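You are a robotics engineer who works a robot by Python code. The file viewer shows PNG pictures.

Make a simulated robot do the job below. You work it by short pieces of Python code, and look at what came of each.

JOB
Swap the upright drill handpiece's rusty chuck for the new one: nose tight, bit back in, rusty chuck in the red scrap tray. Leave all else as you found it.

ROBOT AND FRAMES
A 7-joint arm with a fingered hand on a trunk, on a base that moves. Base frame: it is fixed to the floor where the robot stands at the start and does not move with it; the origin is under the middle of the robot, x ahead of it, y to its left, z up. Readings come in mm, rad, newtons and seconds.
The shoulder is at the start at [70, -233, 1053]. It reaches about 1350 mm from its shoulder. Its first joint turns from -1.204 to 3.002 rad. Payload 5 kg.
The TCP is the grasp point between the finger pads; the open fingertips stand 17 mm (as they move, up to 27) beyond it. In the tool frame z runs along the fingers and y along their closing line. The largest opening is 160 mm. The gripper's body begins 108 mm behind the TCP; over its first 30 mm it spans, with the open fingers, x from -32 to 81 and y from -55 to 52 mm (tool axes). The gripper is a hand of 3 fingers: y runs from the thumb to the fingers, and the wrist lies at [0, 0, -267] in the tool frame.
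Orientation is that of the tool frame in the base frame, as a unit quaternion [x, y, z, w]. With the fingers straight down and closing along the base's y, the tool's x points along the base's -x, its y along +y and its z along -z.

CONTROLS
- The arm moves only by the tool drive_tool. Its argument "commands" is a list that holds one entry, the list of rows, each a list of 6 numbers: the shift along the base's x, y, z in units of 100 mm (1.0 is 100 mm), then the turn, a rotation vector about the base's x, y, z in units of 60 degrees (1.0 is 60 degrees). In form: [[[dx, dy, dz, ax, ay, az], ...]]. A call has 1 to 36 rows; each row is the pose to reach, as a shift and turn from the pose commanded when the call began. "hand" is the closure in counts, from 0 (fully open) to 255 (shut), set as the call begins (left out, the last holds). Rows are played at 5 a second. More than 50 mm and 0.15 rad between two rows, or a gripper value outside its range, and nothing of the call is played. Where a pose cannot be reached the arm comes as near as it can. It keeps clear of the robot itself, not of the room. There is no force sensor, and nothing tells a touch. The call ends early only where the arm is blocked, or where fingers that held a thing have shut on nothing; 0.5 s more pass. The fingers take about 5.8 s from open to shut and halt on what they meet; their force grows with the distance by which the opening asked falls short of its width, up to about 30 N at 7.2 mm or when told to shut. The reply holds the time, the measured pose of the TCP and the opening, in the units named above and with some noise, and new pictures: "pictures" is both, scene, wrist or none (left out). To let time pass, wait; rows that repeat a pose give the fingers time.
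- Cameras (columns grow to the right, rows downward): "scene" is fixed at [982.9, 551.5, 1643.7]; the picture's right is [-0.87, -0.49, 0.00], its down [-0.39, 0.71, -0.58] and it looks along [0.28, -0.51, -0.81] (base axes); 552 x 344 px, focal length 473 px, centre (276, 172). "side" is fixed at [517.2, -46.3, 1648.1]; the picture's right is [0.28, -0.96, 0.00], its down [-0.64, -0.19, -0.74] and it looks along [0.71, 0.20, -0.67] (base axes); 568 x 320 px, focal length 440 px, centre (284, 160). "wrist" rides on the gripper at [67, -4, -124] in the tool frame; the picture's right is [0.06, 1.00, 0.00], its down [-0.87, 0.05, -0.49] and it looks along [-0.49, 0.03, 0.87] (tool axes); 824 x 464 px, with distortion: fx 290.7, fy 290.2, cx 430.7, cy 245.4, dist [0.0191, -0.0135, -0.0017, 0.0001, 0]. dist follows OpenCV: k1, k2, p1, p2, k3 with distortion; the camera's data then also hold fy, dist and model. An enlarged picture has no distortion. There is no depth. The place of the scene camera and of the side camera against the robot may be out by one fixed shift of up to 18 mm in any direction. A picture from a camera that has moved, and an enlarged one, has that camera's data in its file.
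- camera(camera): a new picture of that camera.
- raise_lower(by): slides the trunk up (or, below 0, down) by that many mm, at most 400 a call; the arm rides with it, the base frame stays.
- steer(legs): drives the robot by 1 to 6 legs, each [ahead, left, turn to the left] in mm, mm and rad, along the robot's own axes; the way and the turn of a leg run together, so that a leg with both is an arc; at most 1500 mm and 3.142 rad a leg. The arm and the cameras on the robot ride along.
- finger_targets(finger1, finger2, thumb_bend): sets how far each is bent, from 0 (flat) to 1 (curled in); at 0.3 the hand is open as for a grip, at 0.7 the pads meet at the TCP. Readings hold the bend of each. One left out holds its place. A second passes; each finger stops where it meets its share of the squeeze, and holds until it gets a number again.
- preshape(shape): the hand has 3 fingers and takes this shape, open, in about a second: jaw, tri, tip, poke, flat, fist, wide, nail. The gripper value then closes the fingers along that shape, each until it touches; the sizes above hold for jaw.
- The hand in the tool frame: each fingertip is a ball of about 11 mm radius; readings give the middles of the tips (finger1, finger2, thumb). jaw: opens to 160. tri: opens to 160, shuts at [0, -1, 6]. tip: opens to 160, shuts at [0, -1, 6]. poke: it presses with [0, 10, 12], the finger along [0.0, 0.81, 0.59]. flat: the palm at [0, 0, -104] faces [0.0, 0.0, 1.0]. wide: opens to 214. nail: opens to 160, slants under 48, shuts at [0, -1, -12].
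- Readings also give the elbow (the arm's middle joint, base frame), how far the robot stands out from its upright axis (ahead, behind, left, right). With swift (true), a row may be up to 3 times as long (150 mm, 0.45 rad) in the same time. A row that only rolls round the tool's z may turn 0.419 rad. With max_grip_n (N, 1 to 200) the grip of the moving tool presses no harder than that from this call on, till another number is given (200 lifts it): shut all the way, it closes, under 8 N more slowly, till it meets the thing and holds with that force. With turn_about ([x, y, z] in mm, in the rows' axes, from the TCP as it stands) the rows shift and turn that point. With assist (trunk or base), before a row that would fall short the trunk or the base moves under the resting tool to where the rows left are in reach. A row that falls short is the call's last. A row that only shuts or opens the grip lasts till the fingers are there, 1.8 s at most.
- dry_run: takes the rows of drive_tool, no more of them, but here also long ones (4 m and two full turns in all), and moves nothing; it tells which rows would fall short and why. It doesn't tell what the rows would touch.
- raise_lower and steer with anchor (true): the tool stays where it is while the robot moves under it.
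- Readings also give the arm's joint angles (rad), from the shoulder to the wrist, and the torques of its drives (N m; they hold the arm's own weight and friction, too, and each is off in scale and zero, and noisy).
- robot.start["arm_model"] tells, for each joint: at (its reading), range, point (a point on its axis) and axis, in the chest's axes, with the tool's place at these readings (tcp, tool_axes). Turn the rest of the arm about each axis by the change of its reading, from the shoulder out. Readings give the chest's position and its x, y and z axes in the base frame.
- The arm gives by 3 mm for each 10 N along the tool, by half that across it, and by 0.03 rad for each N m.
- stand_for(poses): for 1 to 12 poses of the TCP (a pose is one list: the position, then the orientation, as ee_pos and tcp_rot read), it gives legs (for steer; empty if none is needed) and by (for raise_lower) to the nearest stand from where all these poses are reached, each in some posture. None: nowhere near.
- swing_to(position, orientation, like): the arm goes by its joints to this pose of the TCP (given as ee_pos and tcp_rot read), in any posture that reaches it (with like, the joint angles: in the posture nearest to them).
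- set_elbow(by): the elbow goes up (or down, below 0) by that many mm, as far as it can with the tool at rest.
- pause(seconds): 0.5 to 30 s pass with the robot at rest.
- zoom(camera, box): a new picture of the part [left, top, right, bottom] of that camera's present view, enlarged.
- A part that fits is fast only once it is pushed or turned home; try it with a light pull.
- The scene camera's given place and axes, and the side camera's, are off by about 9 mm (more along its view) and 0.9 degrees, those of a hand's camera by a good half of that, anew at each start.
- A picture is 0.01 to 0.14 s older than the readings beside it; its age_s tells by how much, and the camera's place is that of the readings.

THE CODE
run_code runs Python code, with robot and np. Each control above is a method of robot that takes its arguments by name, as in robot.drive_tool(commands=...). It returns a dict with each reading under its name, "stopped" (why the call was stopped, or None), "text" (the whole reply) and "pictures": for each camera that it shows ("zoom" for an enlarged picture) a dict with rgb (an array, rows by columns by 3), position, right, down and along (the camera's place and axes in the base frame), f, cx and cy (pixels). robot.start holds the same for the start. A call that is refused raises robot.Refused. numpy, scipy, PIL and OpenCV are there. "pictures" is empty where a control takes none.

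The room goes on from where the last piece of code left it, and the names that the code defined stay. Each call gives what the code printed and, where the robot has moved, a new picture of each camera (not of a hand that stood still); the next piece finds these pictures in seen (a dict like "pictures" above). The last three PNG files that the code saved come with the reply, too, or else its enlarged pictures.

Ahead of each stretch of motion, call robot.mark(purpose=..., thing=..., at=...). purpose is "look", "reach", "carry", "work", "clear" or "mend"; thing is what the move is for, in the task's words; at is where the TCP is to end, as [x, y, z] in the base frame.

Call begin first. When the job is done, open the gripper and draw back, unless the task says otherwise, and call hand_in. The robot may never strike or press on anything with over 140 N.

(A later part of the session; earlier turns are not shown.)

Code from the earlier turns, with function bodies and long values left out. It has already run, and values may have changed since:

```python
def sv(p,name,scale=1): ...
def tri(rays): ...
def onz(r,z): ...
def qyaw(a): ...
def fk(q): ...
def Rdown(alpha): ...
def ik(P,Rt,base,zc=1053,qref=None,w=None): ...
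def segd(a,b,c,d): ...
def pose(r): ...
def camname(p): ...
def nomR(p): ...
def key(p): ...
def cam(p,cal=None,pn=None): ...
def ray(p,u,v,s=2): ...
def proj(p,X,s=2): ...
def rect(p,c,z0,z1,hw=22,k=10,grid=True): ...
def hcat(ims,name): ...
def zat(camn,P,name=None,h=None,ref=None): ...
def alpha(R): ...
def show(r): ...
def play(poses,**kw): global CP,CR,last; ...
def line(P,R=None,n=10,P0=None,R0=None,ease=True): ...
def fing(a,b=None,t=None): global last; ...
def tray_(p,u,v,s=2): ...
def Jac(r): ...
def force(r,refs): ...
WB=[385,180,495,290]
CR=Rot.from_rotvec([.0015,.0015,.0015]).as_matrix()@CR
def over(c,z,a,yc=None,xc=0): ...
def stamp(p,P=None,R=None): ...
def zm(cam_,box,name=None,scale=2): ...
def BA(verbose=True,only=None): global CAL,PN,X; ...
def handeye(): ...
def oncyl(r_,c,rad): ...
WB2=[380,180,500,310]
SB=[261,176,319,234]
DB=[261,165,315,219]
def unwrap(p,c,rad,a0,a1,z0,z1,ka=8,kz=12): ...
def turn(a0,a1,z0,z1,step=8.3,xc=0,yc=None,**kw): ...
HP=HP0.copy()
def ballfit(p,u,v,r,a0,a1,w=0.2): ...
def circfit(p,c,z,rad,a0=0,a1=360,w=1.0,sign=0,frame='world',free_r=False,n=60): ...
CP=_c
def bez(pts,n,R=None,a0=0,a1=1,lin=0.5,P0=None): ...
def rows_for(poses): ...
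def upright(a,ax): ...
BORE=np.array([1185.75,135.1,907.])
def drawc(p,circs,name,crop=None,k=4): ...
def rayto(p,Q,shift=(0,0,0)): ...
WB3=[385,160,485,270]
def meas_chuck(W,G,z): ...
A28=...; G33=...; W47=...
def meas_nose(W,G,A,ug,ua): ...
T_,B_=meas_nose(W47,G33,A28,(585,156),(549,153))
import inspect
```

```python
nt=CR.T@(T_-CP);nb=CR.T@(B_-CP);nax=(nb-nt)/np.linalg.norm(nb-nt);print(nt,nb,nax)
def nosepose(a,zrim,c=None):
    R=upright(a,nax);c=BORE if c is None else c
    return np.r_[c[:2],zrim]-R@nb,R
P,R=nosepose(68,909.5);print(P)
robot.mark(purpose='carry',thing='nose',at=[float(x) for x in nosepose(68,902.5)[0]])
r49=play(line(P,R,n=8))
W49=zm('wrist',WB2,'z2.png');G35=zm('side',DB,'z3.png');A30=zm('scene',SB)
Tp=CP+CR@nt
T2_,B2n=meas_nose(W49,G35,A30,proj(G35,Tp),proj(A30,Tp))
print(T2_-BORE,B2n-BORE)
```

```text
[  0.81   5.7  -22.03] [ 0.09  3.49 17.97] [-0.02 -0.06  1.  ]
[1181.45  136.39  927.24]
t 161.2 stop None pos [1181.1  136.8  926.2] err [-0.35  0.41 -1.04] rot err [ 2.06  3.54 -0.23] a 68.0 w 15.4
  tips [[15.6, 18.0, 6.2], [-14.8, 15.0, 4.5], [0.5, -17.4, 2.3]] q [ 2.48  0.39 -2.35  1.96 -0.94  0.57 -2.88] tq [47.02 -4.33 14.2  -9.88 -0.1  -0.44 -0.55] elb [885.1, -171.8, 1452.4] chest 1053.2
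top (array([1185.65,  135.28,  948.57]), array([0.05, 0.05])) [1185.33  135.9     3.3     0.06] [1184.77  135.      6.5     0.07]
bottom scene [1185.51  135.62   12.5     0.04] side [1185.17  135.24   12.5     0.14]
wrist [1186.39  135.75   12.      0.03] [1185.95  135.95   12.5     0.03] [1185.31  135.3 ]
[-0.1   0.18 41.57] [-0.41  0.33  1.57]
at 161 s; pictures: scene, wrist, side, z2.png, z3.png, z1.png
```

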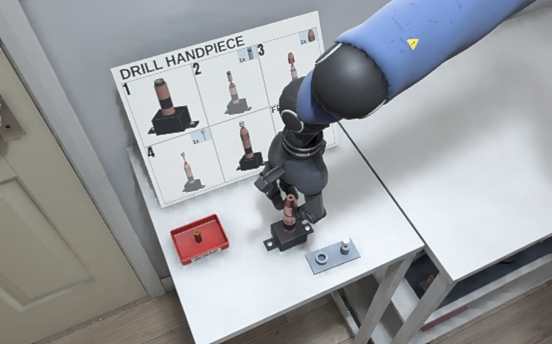

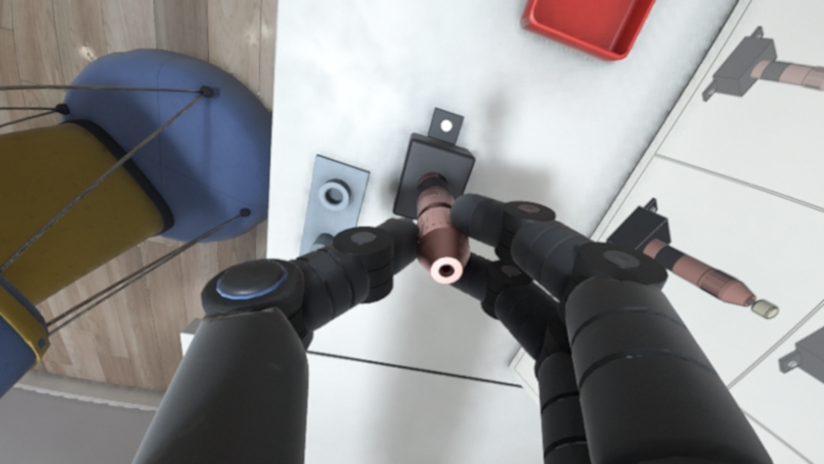

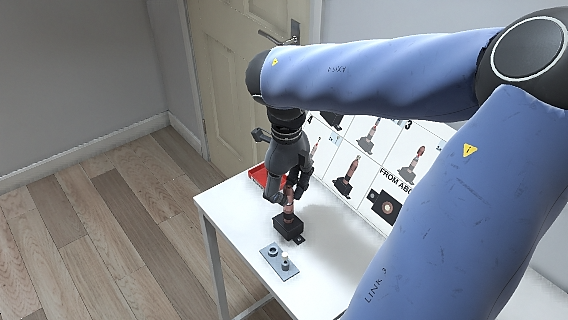

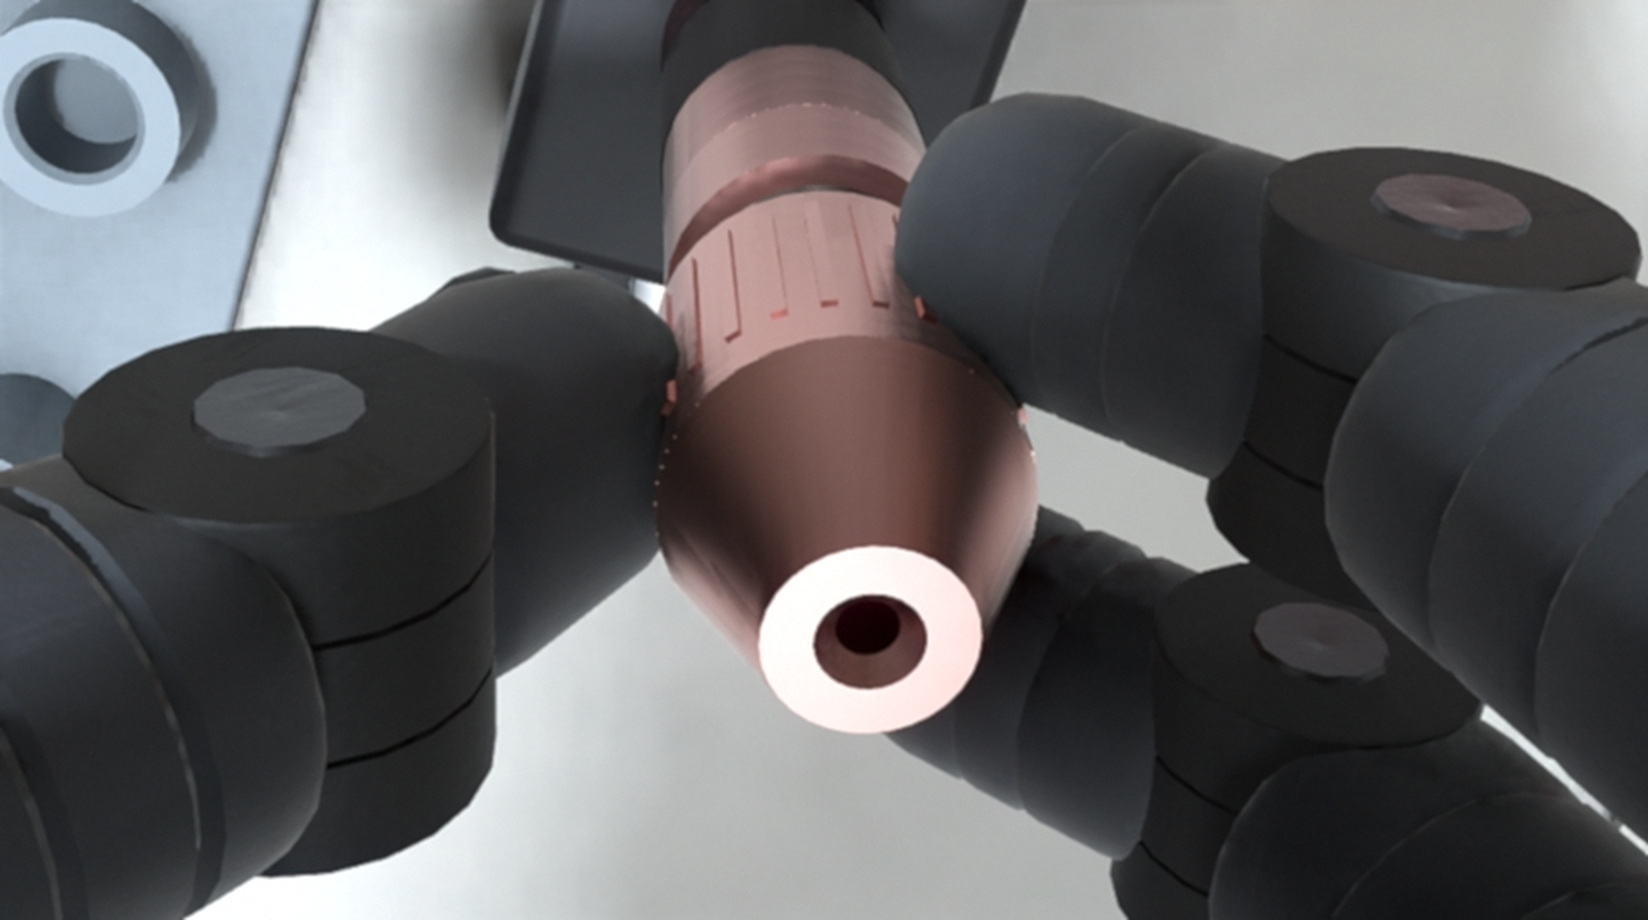

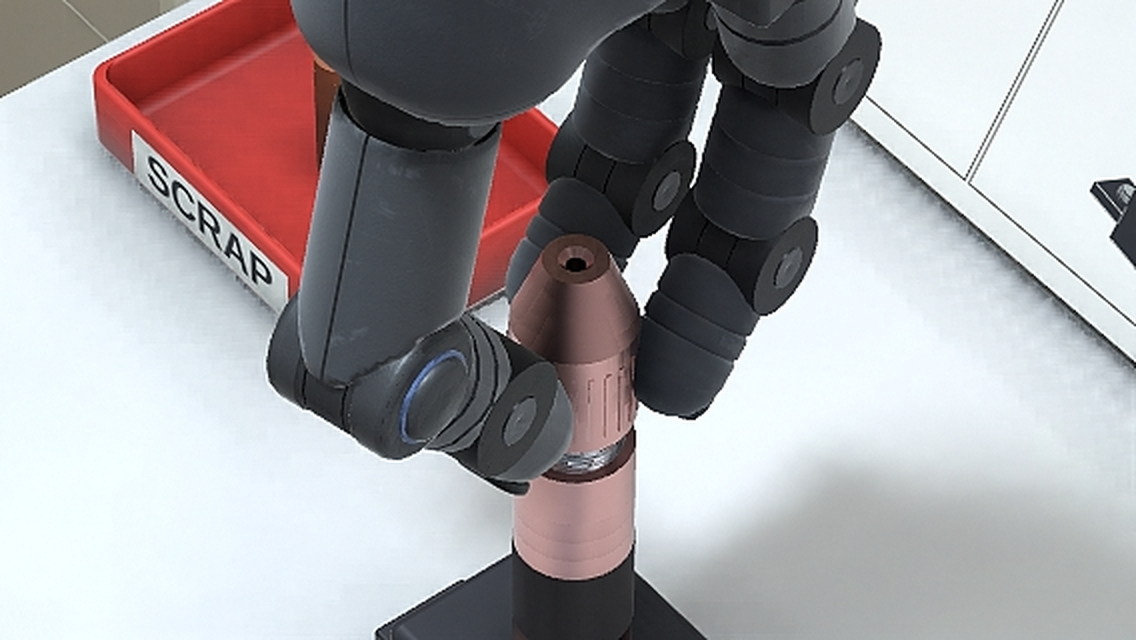

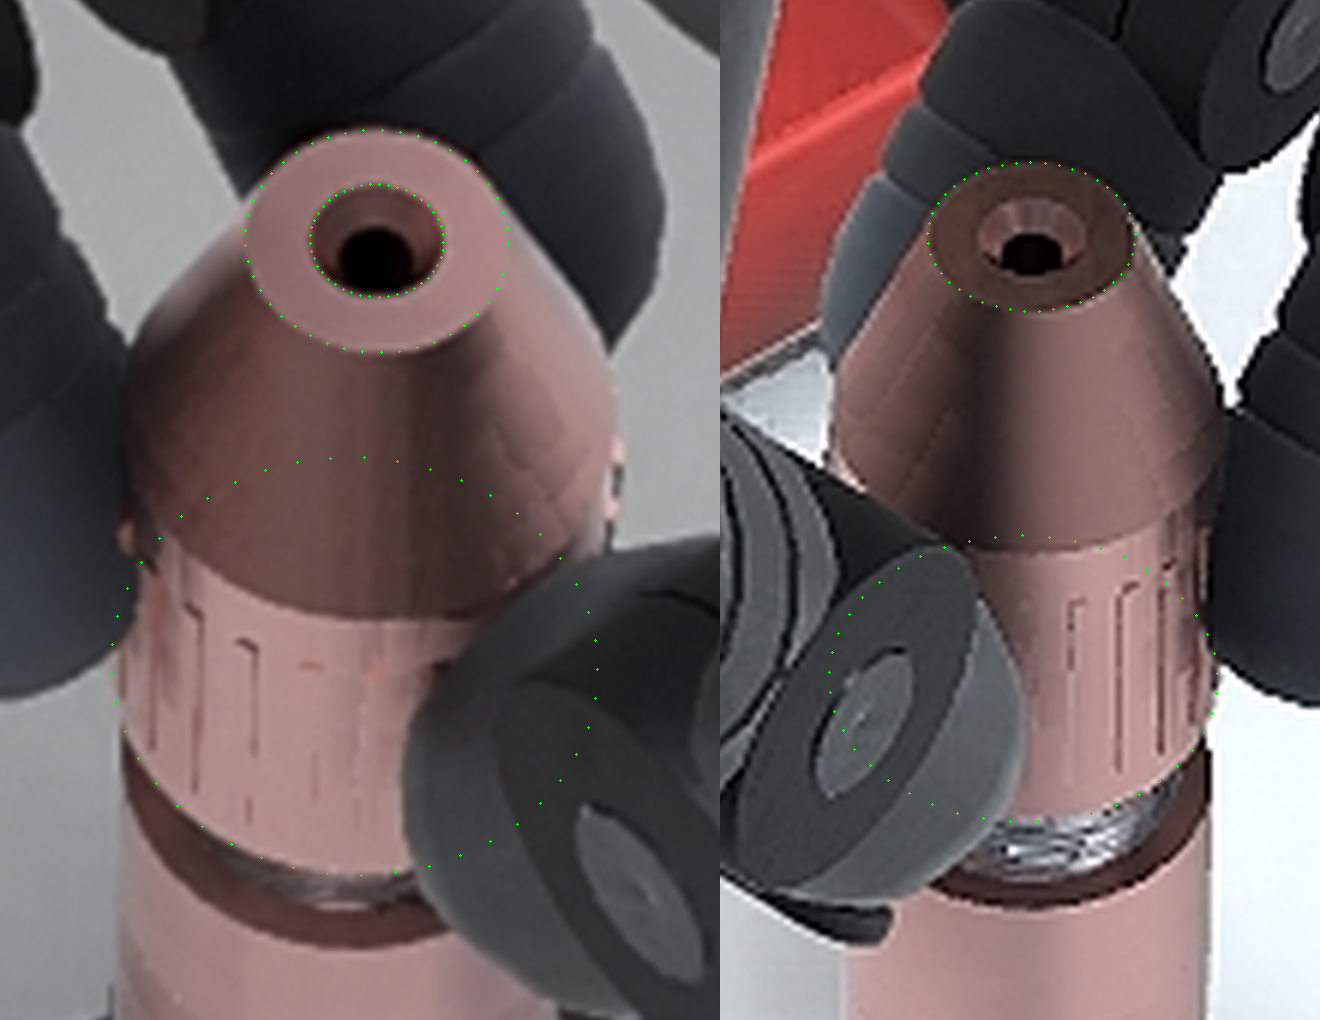

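```python
P,R=nosepose(68,902.2,BORE+np.array([0.3,-0.25,0]))
r50=play(line(P,R,n=5))
W50=zm('wrist',WB2,'z2.png');G36=zm('side',DB,'z3.png');A31=zm('scene',SB)
Tp=np.r_[BORE[:2],942.8]
T2_,B2n=meas_nose(W50,G36,A31,proj(G36,Tp),proj(A31,Tp))
print(T2_-BORE,B2n-BORE,force(r50,[r49]))
```

```text
t 162.3 stop None pos [1182.7  137.2  920.5] err [0.95 1.06 0.56] rot err [ 2.06  3.54 -0.23] a 68.0 w 15.4
  tips [[15.6, 18.0, 6.2], [-14.8, 15.0, 4.5], [0.5, -17.4, 2.3]] q [ 2.47  0.39 -2.35  1.96 -0.93  0.56 -2.88] tq [45.19 -5.96 14.46 -8.85  0.71 -0.52 -0.55] elb [888.9, -170.8, 1447.4] chest 1053.2
top (array([1185.77,  135.24,  942.45]), array([0.06, 0.06])) [1185.63  135.49    3.3     0.04] [1185.51  135.13    6.5     0.07]
bottom scene [1185.62  135.31   12.5     0.05] side [1185.53  134.85   12.5     0.08]
wrist [1186.08  135.48   12.      0.04] [1186.33  136.     12.5     0.04] [1186.    135.62]
[ 0.02  0.14 35.45] [-0.18 -0.02 -4.55] [ 0.7   2.51 -4.1 ]
at 162 s; pictures: scene, wrist, side, z2.png, z3.png, z1.png
```

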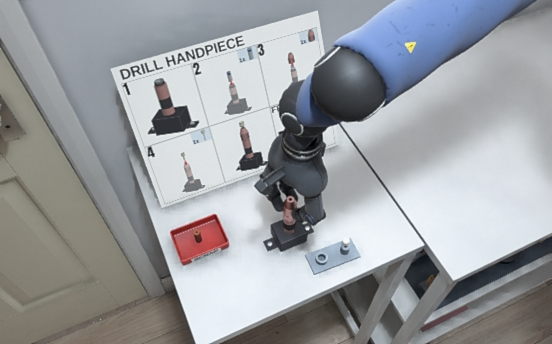

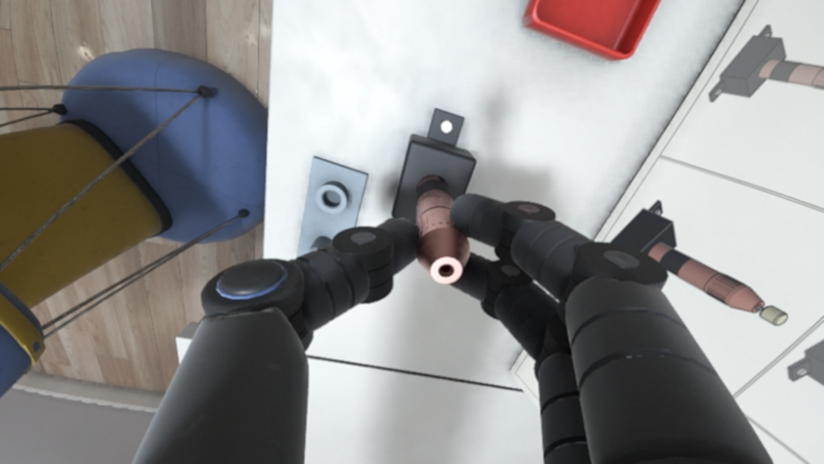

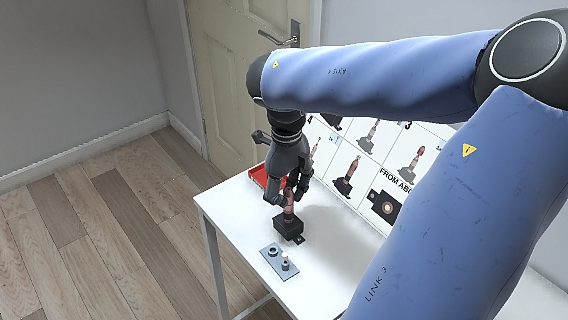

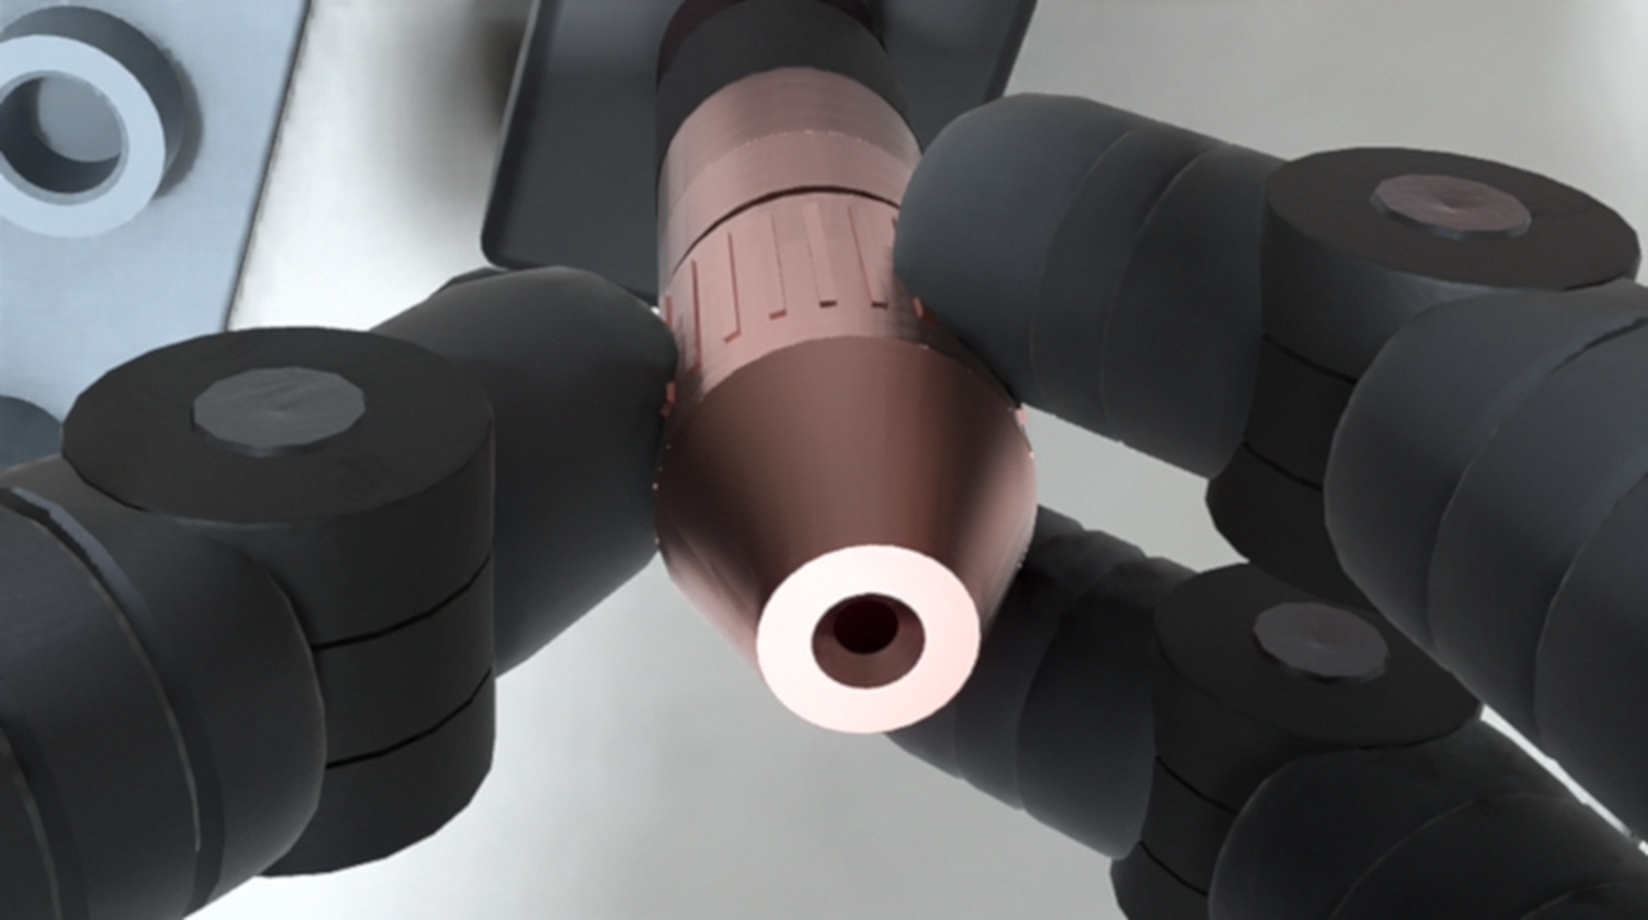

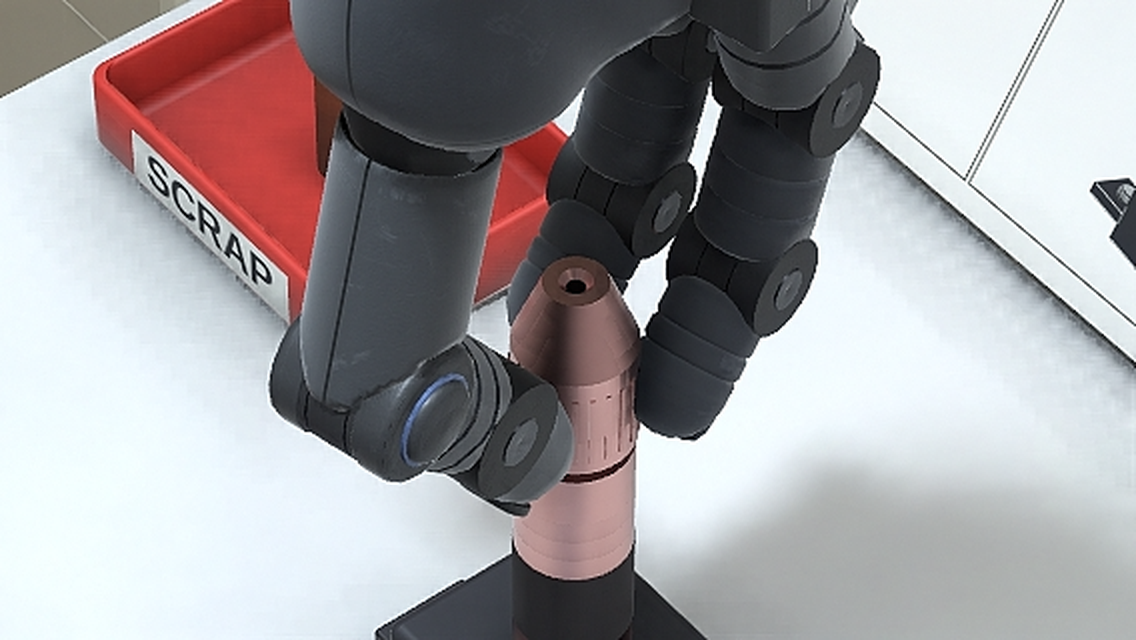

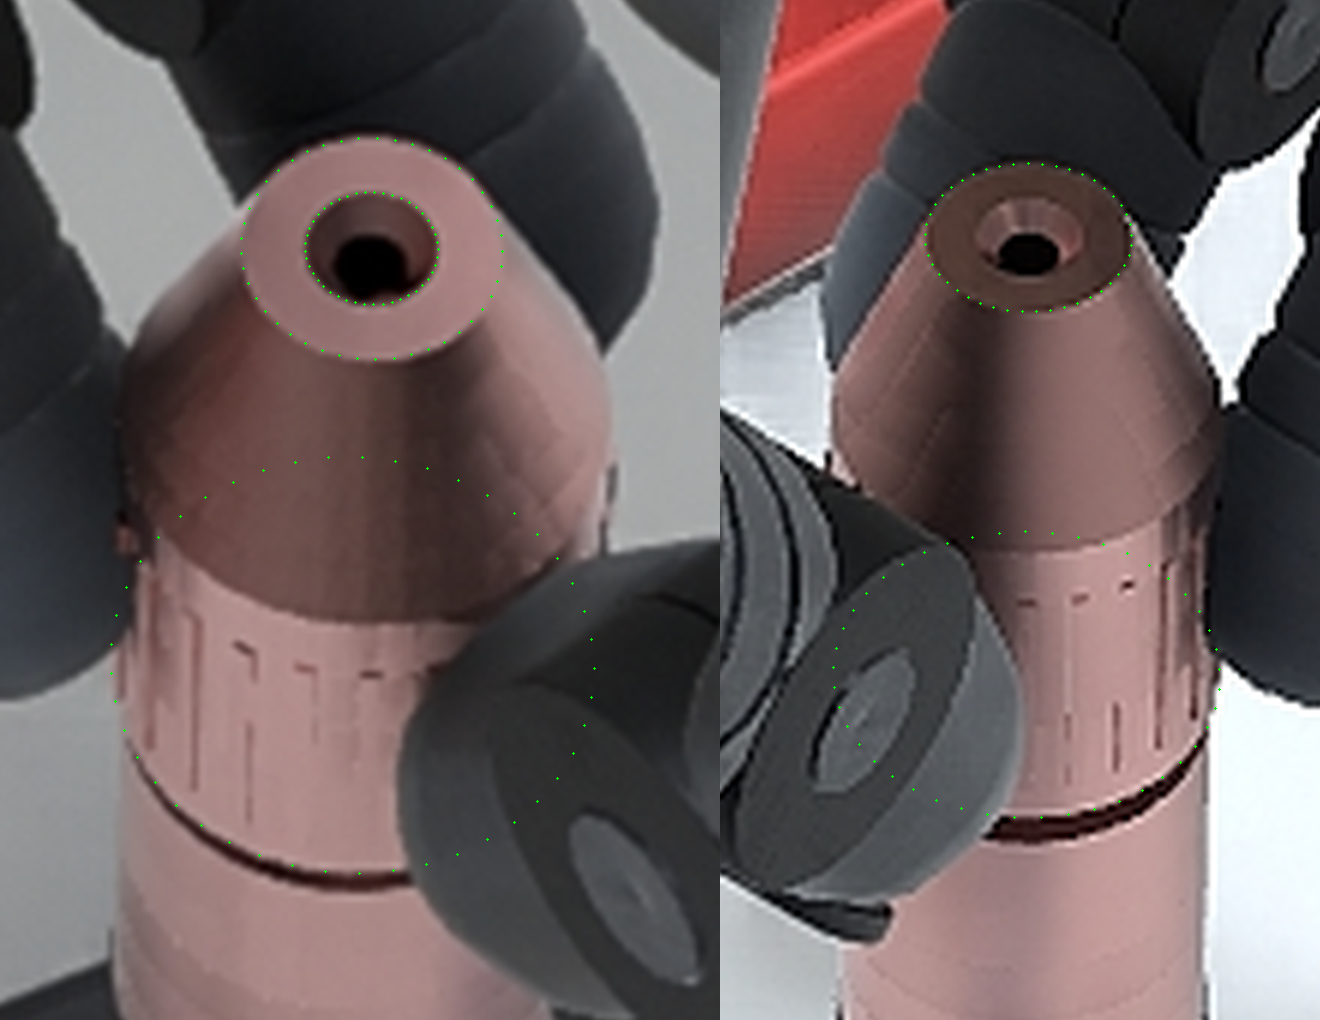

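```python
def nturn(a0,a1,z0,z1,n):
    return [nosepose(a0+(a1-a0)*i/n,z0+(z1-z0)*i/n) for i in range(1,n+1)]
robot.mark(purpose='work',thing='nose',at=[float(x) for x in nosepose(88,900.6)[0]])
print(robot.dry_run(commands=[rows_for(nturn(428,88,901.6,900.6,28))])['text'][:300])
try:
    r51=play(nturn(428,88,901.6,900.6,28))
except robot.Refused as e:
    print('refused',e)
    ps=nturn(428,88,901.6,900.6,41)
    play(ps[:21]);r51=play(ps[21:])
W51=zm('wrist',WB2,'z2.png');G37=zm('side',DB,'z3.png');A32=zm('scene',SB)
Tp=np.r_[BORE[:2],941.6]
T2_,B2n=meas_nose(W51,G37,A32,proj(G37,Tp),proj(A32,Tp))
print(T2_-BORE,B2n-BORE)
```

```text
every row is in reach
fingertips at the last pose, as now bent (base frame): [[1200.0, 149.0, 914.0], [1196.0, 119.0, 914.0], [1164.0, 136.0, 915.0]]
t 168.3 stop None pos [1182.3  133.4  919.6] err [ 1.04 -1.44  1.26] rot err [-2.81 -1.03 -3.39] a 87.8 w 15.3
  tips [[15.2, 16.4, 4.8], [-14.8, 15.0, 4.5], [0.2, -16.9, 3.8]] q [ 2.26  0.53 -2.04  1.94 -1.25  0.46  2.97] tq [48.91 -6.17 16.65 -5.53 -0.07  0.82 -0.75] elb [935.7, -230.7, 1360.1] chest 1053.4
top (array([1185.75,  135.23,  941.47]), array([0.1, 0.1])) [1185.64  135.39    3.3     0.05] [1185.75  135.16    6.5     0.2 ]
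bottom scene [1185.43  135.15   12.5     0.06] side [1185.09  135.21   12.5     0.13]
wrist [1185.26  136.37   12.      0.05] [1185.34  136.57   12.5     0.03] [1185.82  135.3 ]
[ 0.    0.13 34.47] [-0.49  0.08 -5.53]
at 168 s; pictures: scene, wrist, side, z2.png, z3.png, z1.png
```

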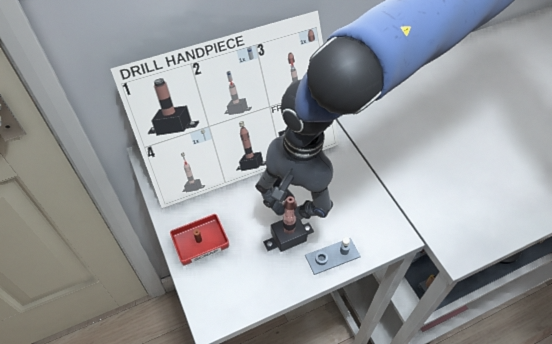

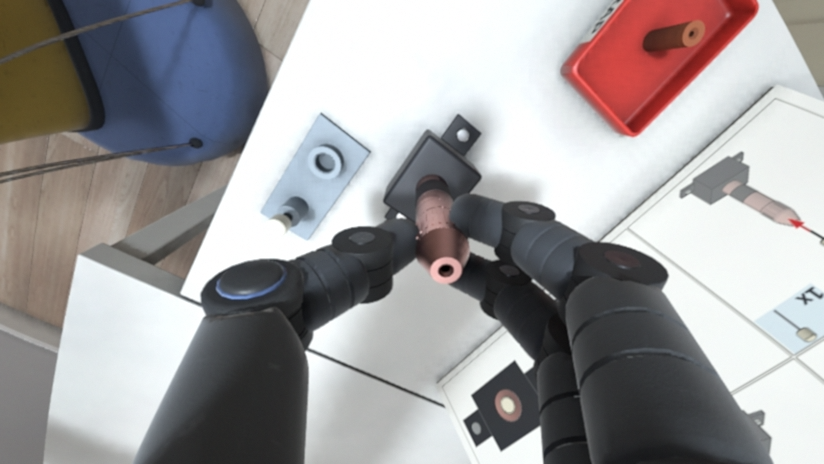

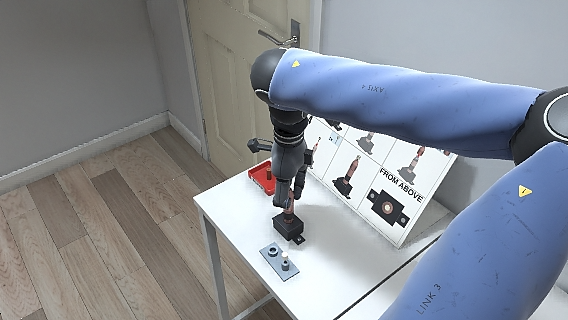

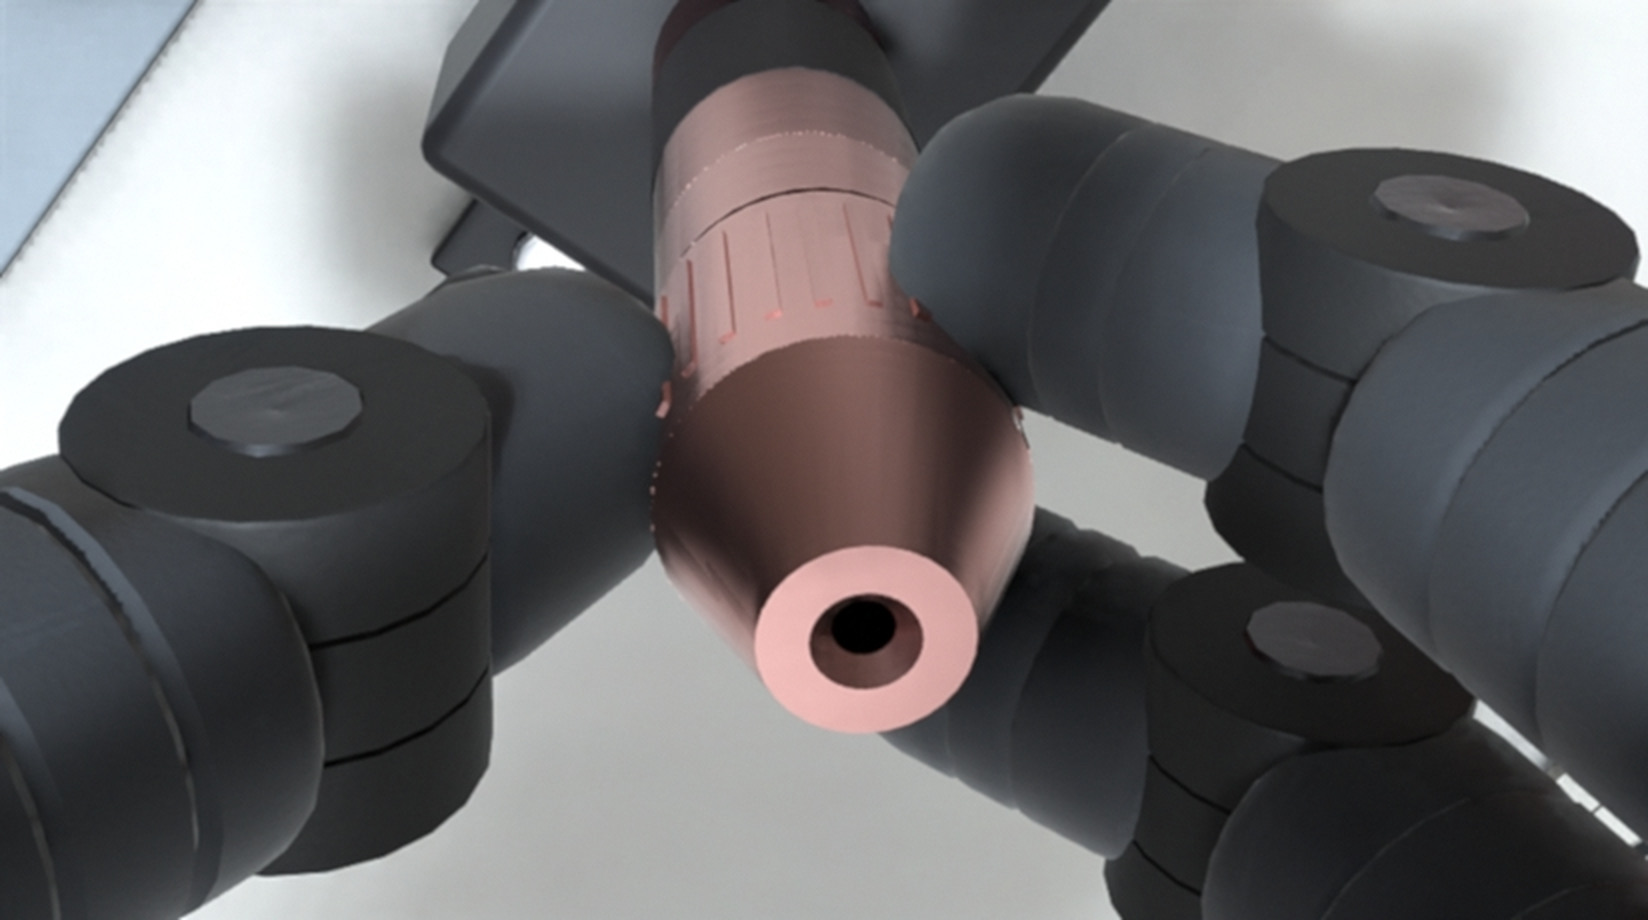

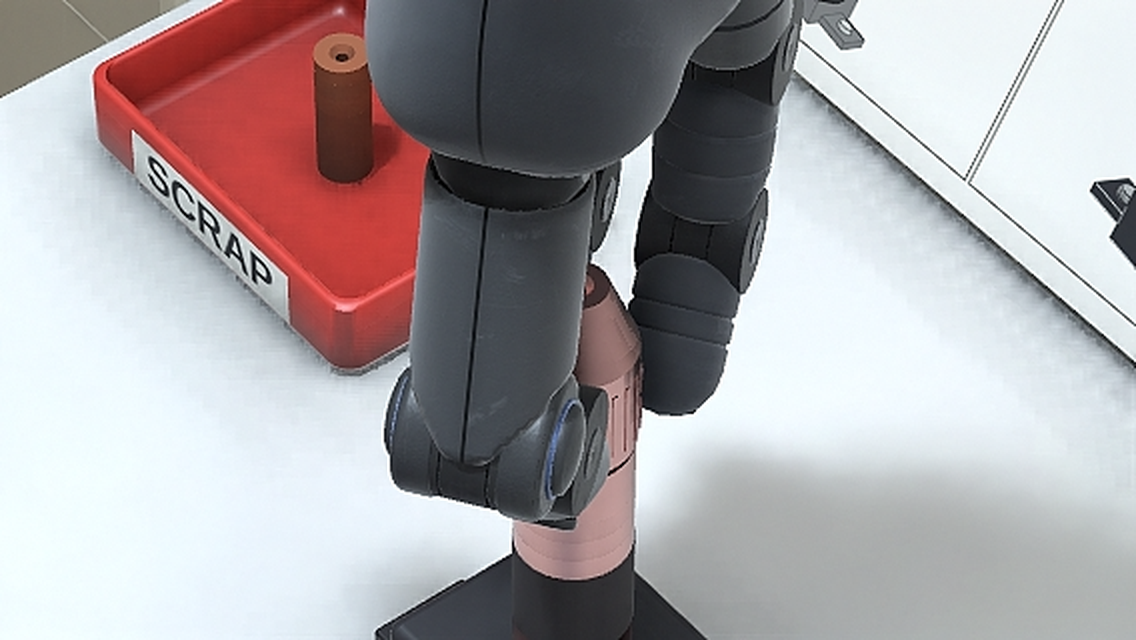

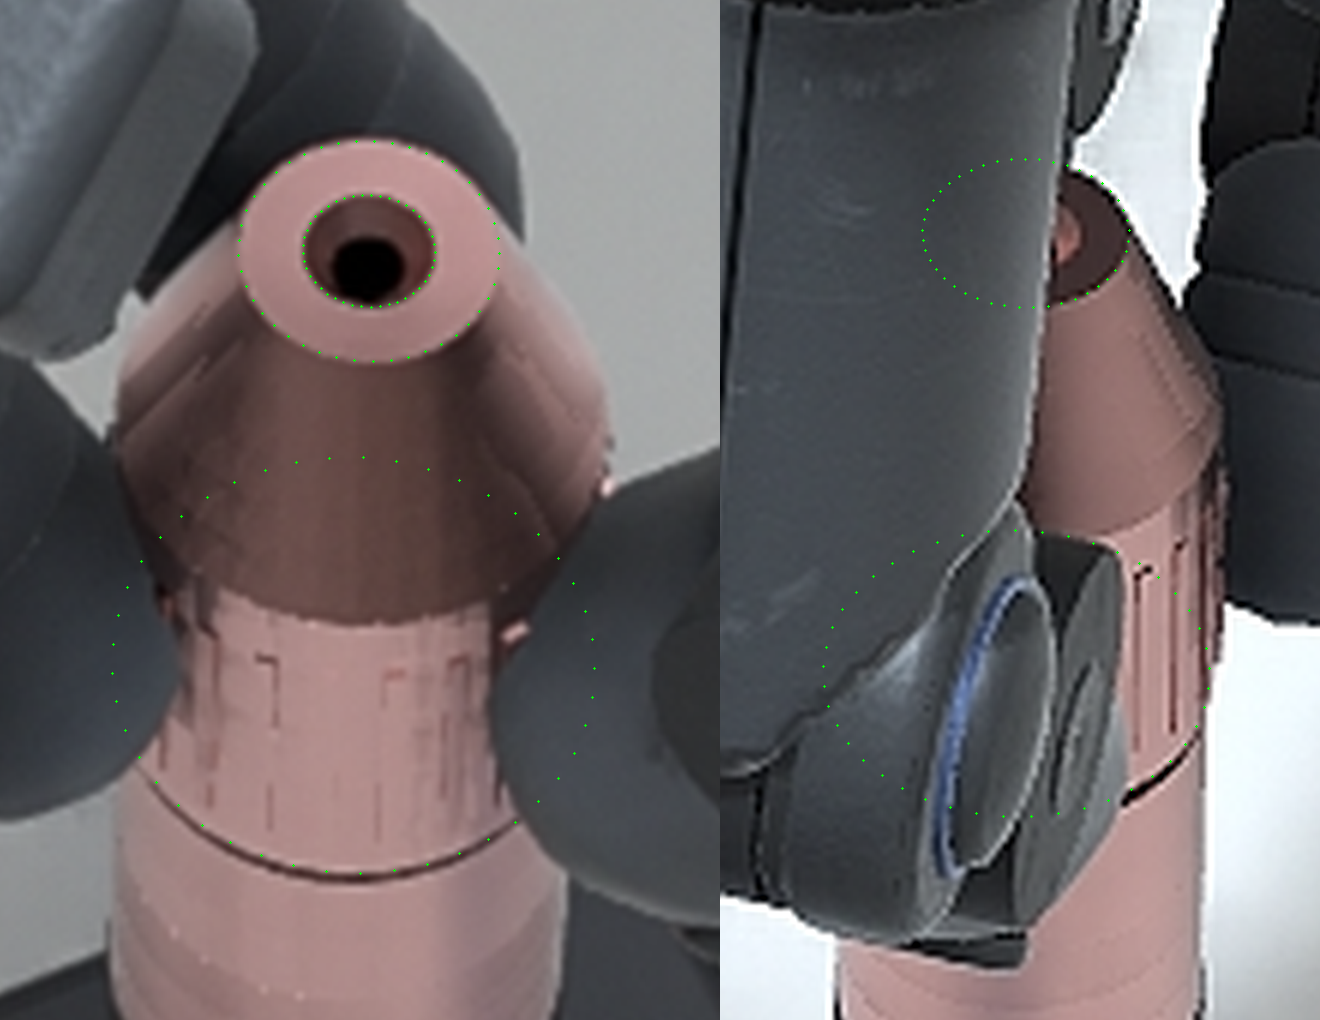

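```python
robot.mark(purpose='reach',thing='nose',at=[float(x) for x in over(HP,918,428,2.6,0.3)[0]])
ps=[(CP,CR)]+[over(HP,918,95,2.6,0.3)]+[over(HP,918,95+(428-95)*i/15,2.6,0.3) for i in range(1,16)]
r52a=play(ps,hand=209)
W52a=zm('wrist',WB2);G38=zm('side',DB);A33=zm('scene',SB)
Tp=np.r_[BORE[:2],941.5]
T2_,B2n=meas_nose(W52a,G38,A33,proj(G38,Tp),proj(A33,Tp))
print(T2_-BORE)
if abs(T2_[2]-941.5)<0.6 and not r52a['stopped']:
    r52b=play([(CP,CR)]*2,hand=255)
    W52b=zm('wrist',WB2)
    robot.mark(purpose='work',thing='nose',at=[float(x) for x in over(HP,916.5,88,2.6,0.3)[0]])
    r52=turn(428,88,917.7,916.6,step=14,xc=0.3,yc=2.6)
    W52=zm('wrist',WB2,'z2.png');G39=zm('side',DB,'z3.png');A34=zm('scene',SB)
    Tp=np.r_[BORE[:2],940.6]
    T2_,B2n=meas_nose(W52,G39,A34,proj(G39,Tp),proj(A34,Tp))
    print(T2_-BORE)
```

```text
t 173.1 stop None pos [1183.9  134.9  917.6] err [ 0.59 -0.99 -0.4 ] rot err [3.86 5.01 6.93] a 68.4 w 28.7
  tips [[14.6, 25.5, 6.6], [-15.7, 25.5, 7.0], [-0.3, -25.7, 5.0]] q [ 2.56  0.26 -2.56  1.94 -0.67  0.69 -2.83] tq [ 45.81  -1.79  10.26 -11.76  -0.09  -0.25  -0.5 ] elb [863.1, -106.8, 1493.1] chest 1052.7
top (array([1185.76,  135.26,  941.52]), array([0.05, 0.05])) [1185.72  135.29    3.3     0.04] [1185.84  135.24    6.5     0.1 ]
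bottom scene [1185.5   135.2    12.5     0.05] side [1185.34  135.07   12.5     0.09]
wrist [1185.95  135.14   12.      0.05] [1186.08  135.35   12.5     0.03] [1185.88  135.3 ]
[ 0.01  0.16 34.52]
t 174.5 stop None pos [1182.2  137.   917.1] err [-1.11  1.11 -0.9 ] rot err [ 2.2   3.9  -0.28] a 68.0 w 15.0
  tips [[15.7, 16.4, 5.0], [-14.8, 14.5, 4.9], [0.0, -17.1, 4.6]] q [ 2.56  0.26 -2.56  1.94 -0.67  0.69 -2.82] tq [ 49.49  -3.38  10.5  -12.9   -0.24  -1.02  -0.6 ] elb [864.4, -103.0, 1492.1] chest 1052.7
t 179.9 stop None pos [1182.8  133.9  916.4] err [-0.42 -1.09 -0.2 ] rot err [-2.78  2.88 -4.69] a 87.7 w 14.4
  tips [[15.7, 16.4, 5.0], [-14.8, 14.5, 4.9], [0.0, -17.1, 4.6]] q [ 2.24  0.5  -2.04  1.89 -1.29  0.51  2.94] tq [51.82 -6.81 19.14 -8.14  1.29 -0.66 -0.52] elb [946.9, -219.5, 1357.7] chest 1051.0
top (array([1185.84,  135.15,  940.43]), array([0.09, 0.09])) [1185.71  135.32    3.3     0.04] [1185.78  135.07    6.5     0.17]
bottom scene [1185.8   135.08   12.5     0.11] side [1185.95  134.28   12.5     0.31]
wrist [1186.26  135.68   12.      0.06] [1186.46  135.5    12.5     0.05] [1185.95  134.92]
[ 0.09  0.05 33.43]
at 180 s; pictures: scene, wrist, side, z2.png, z3.png, z1.png
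```

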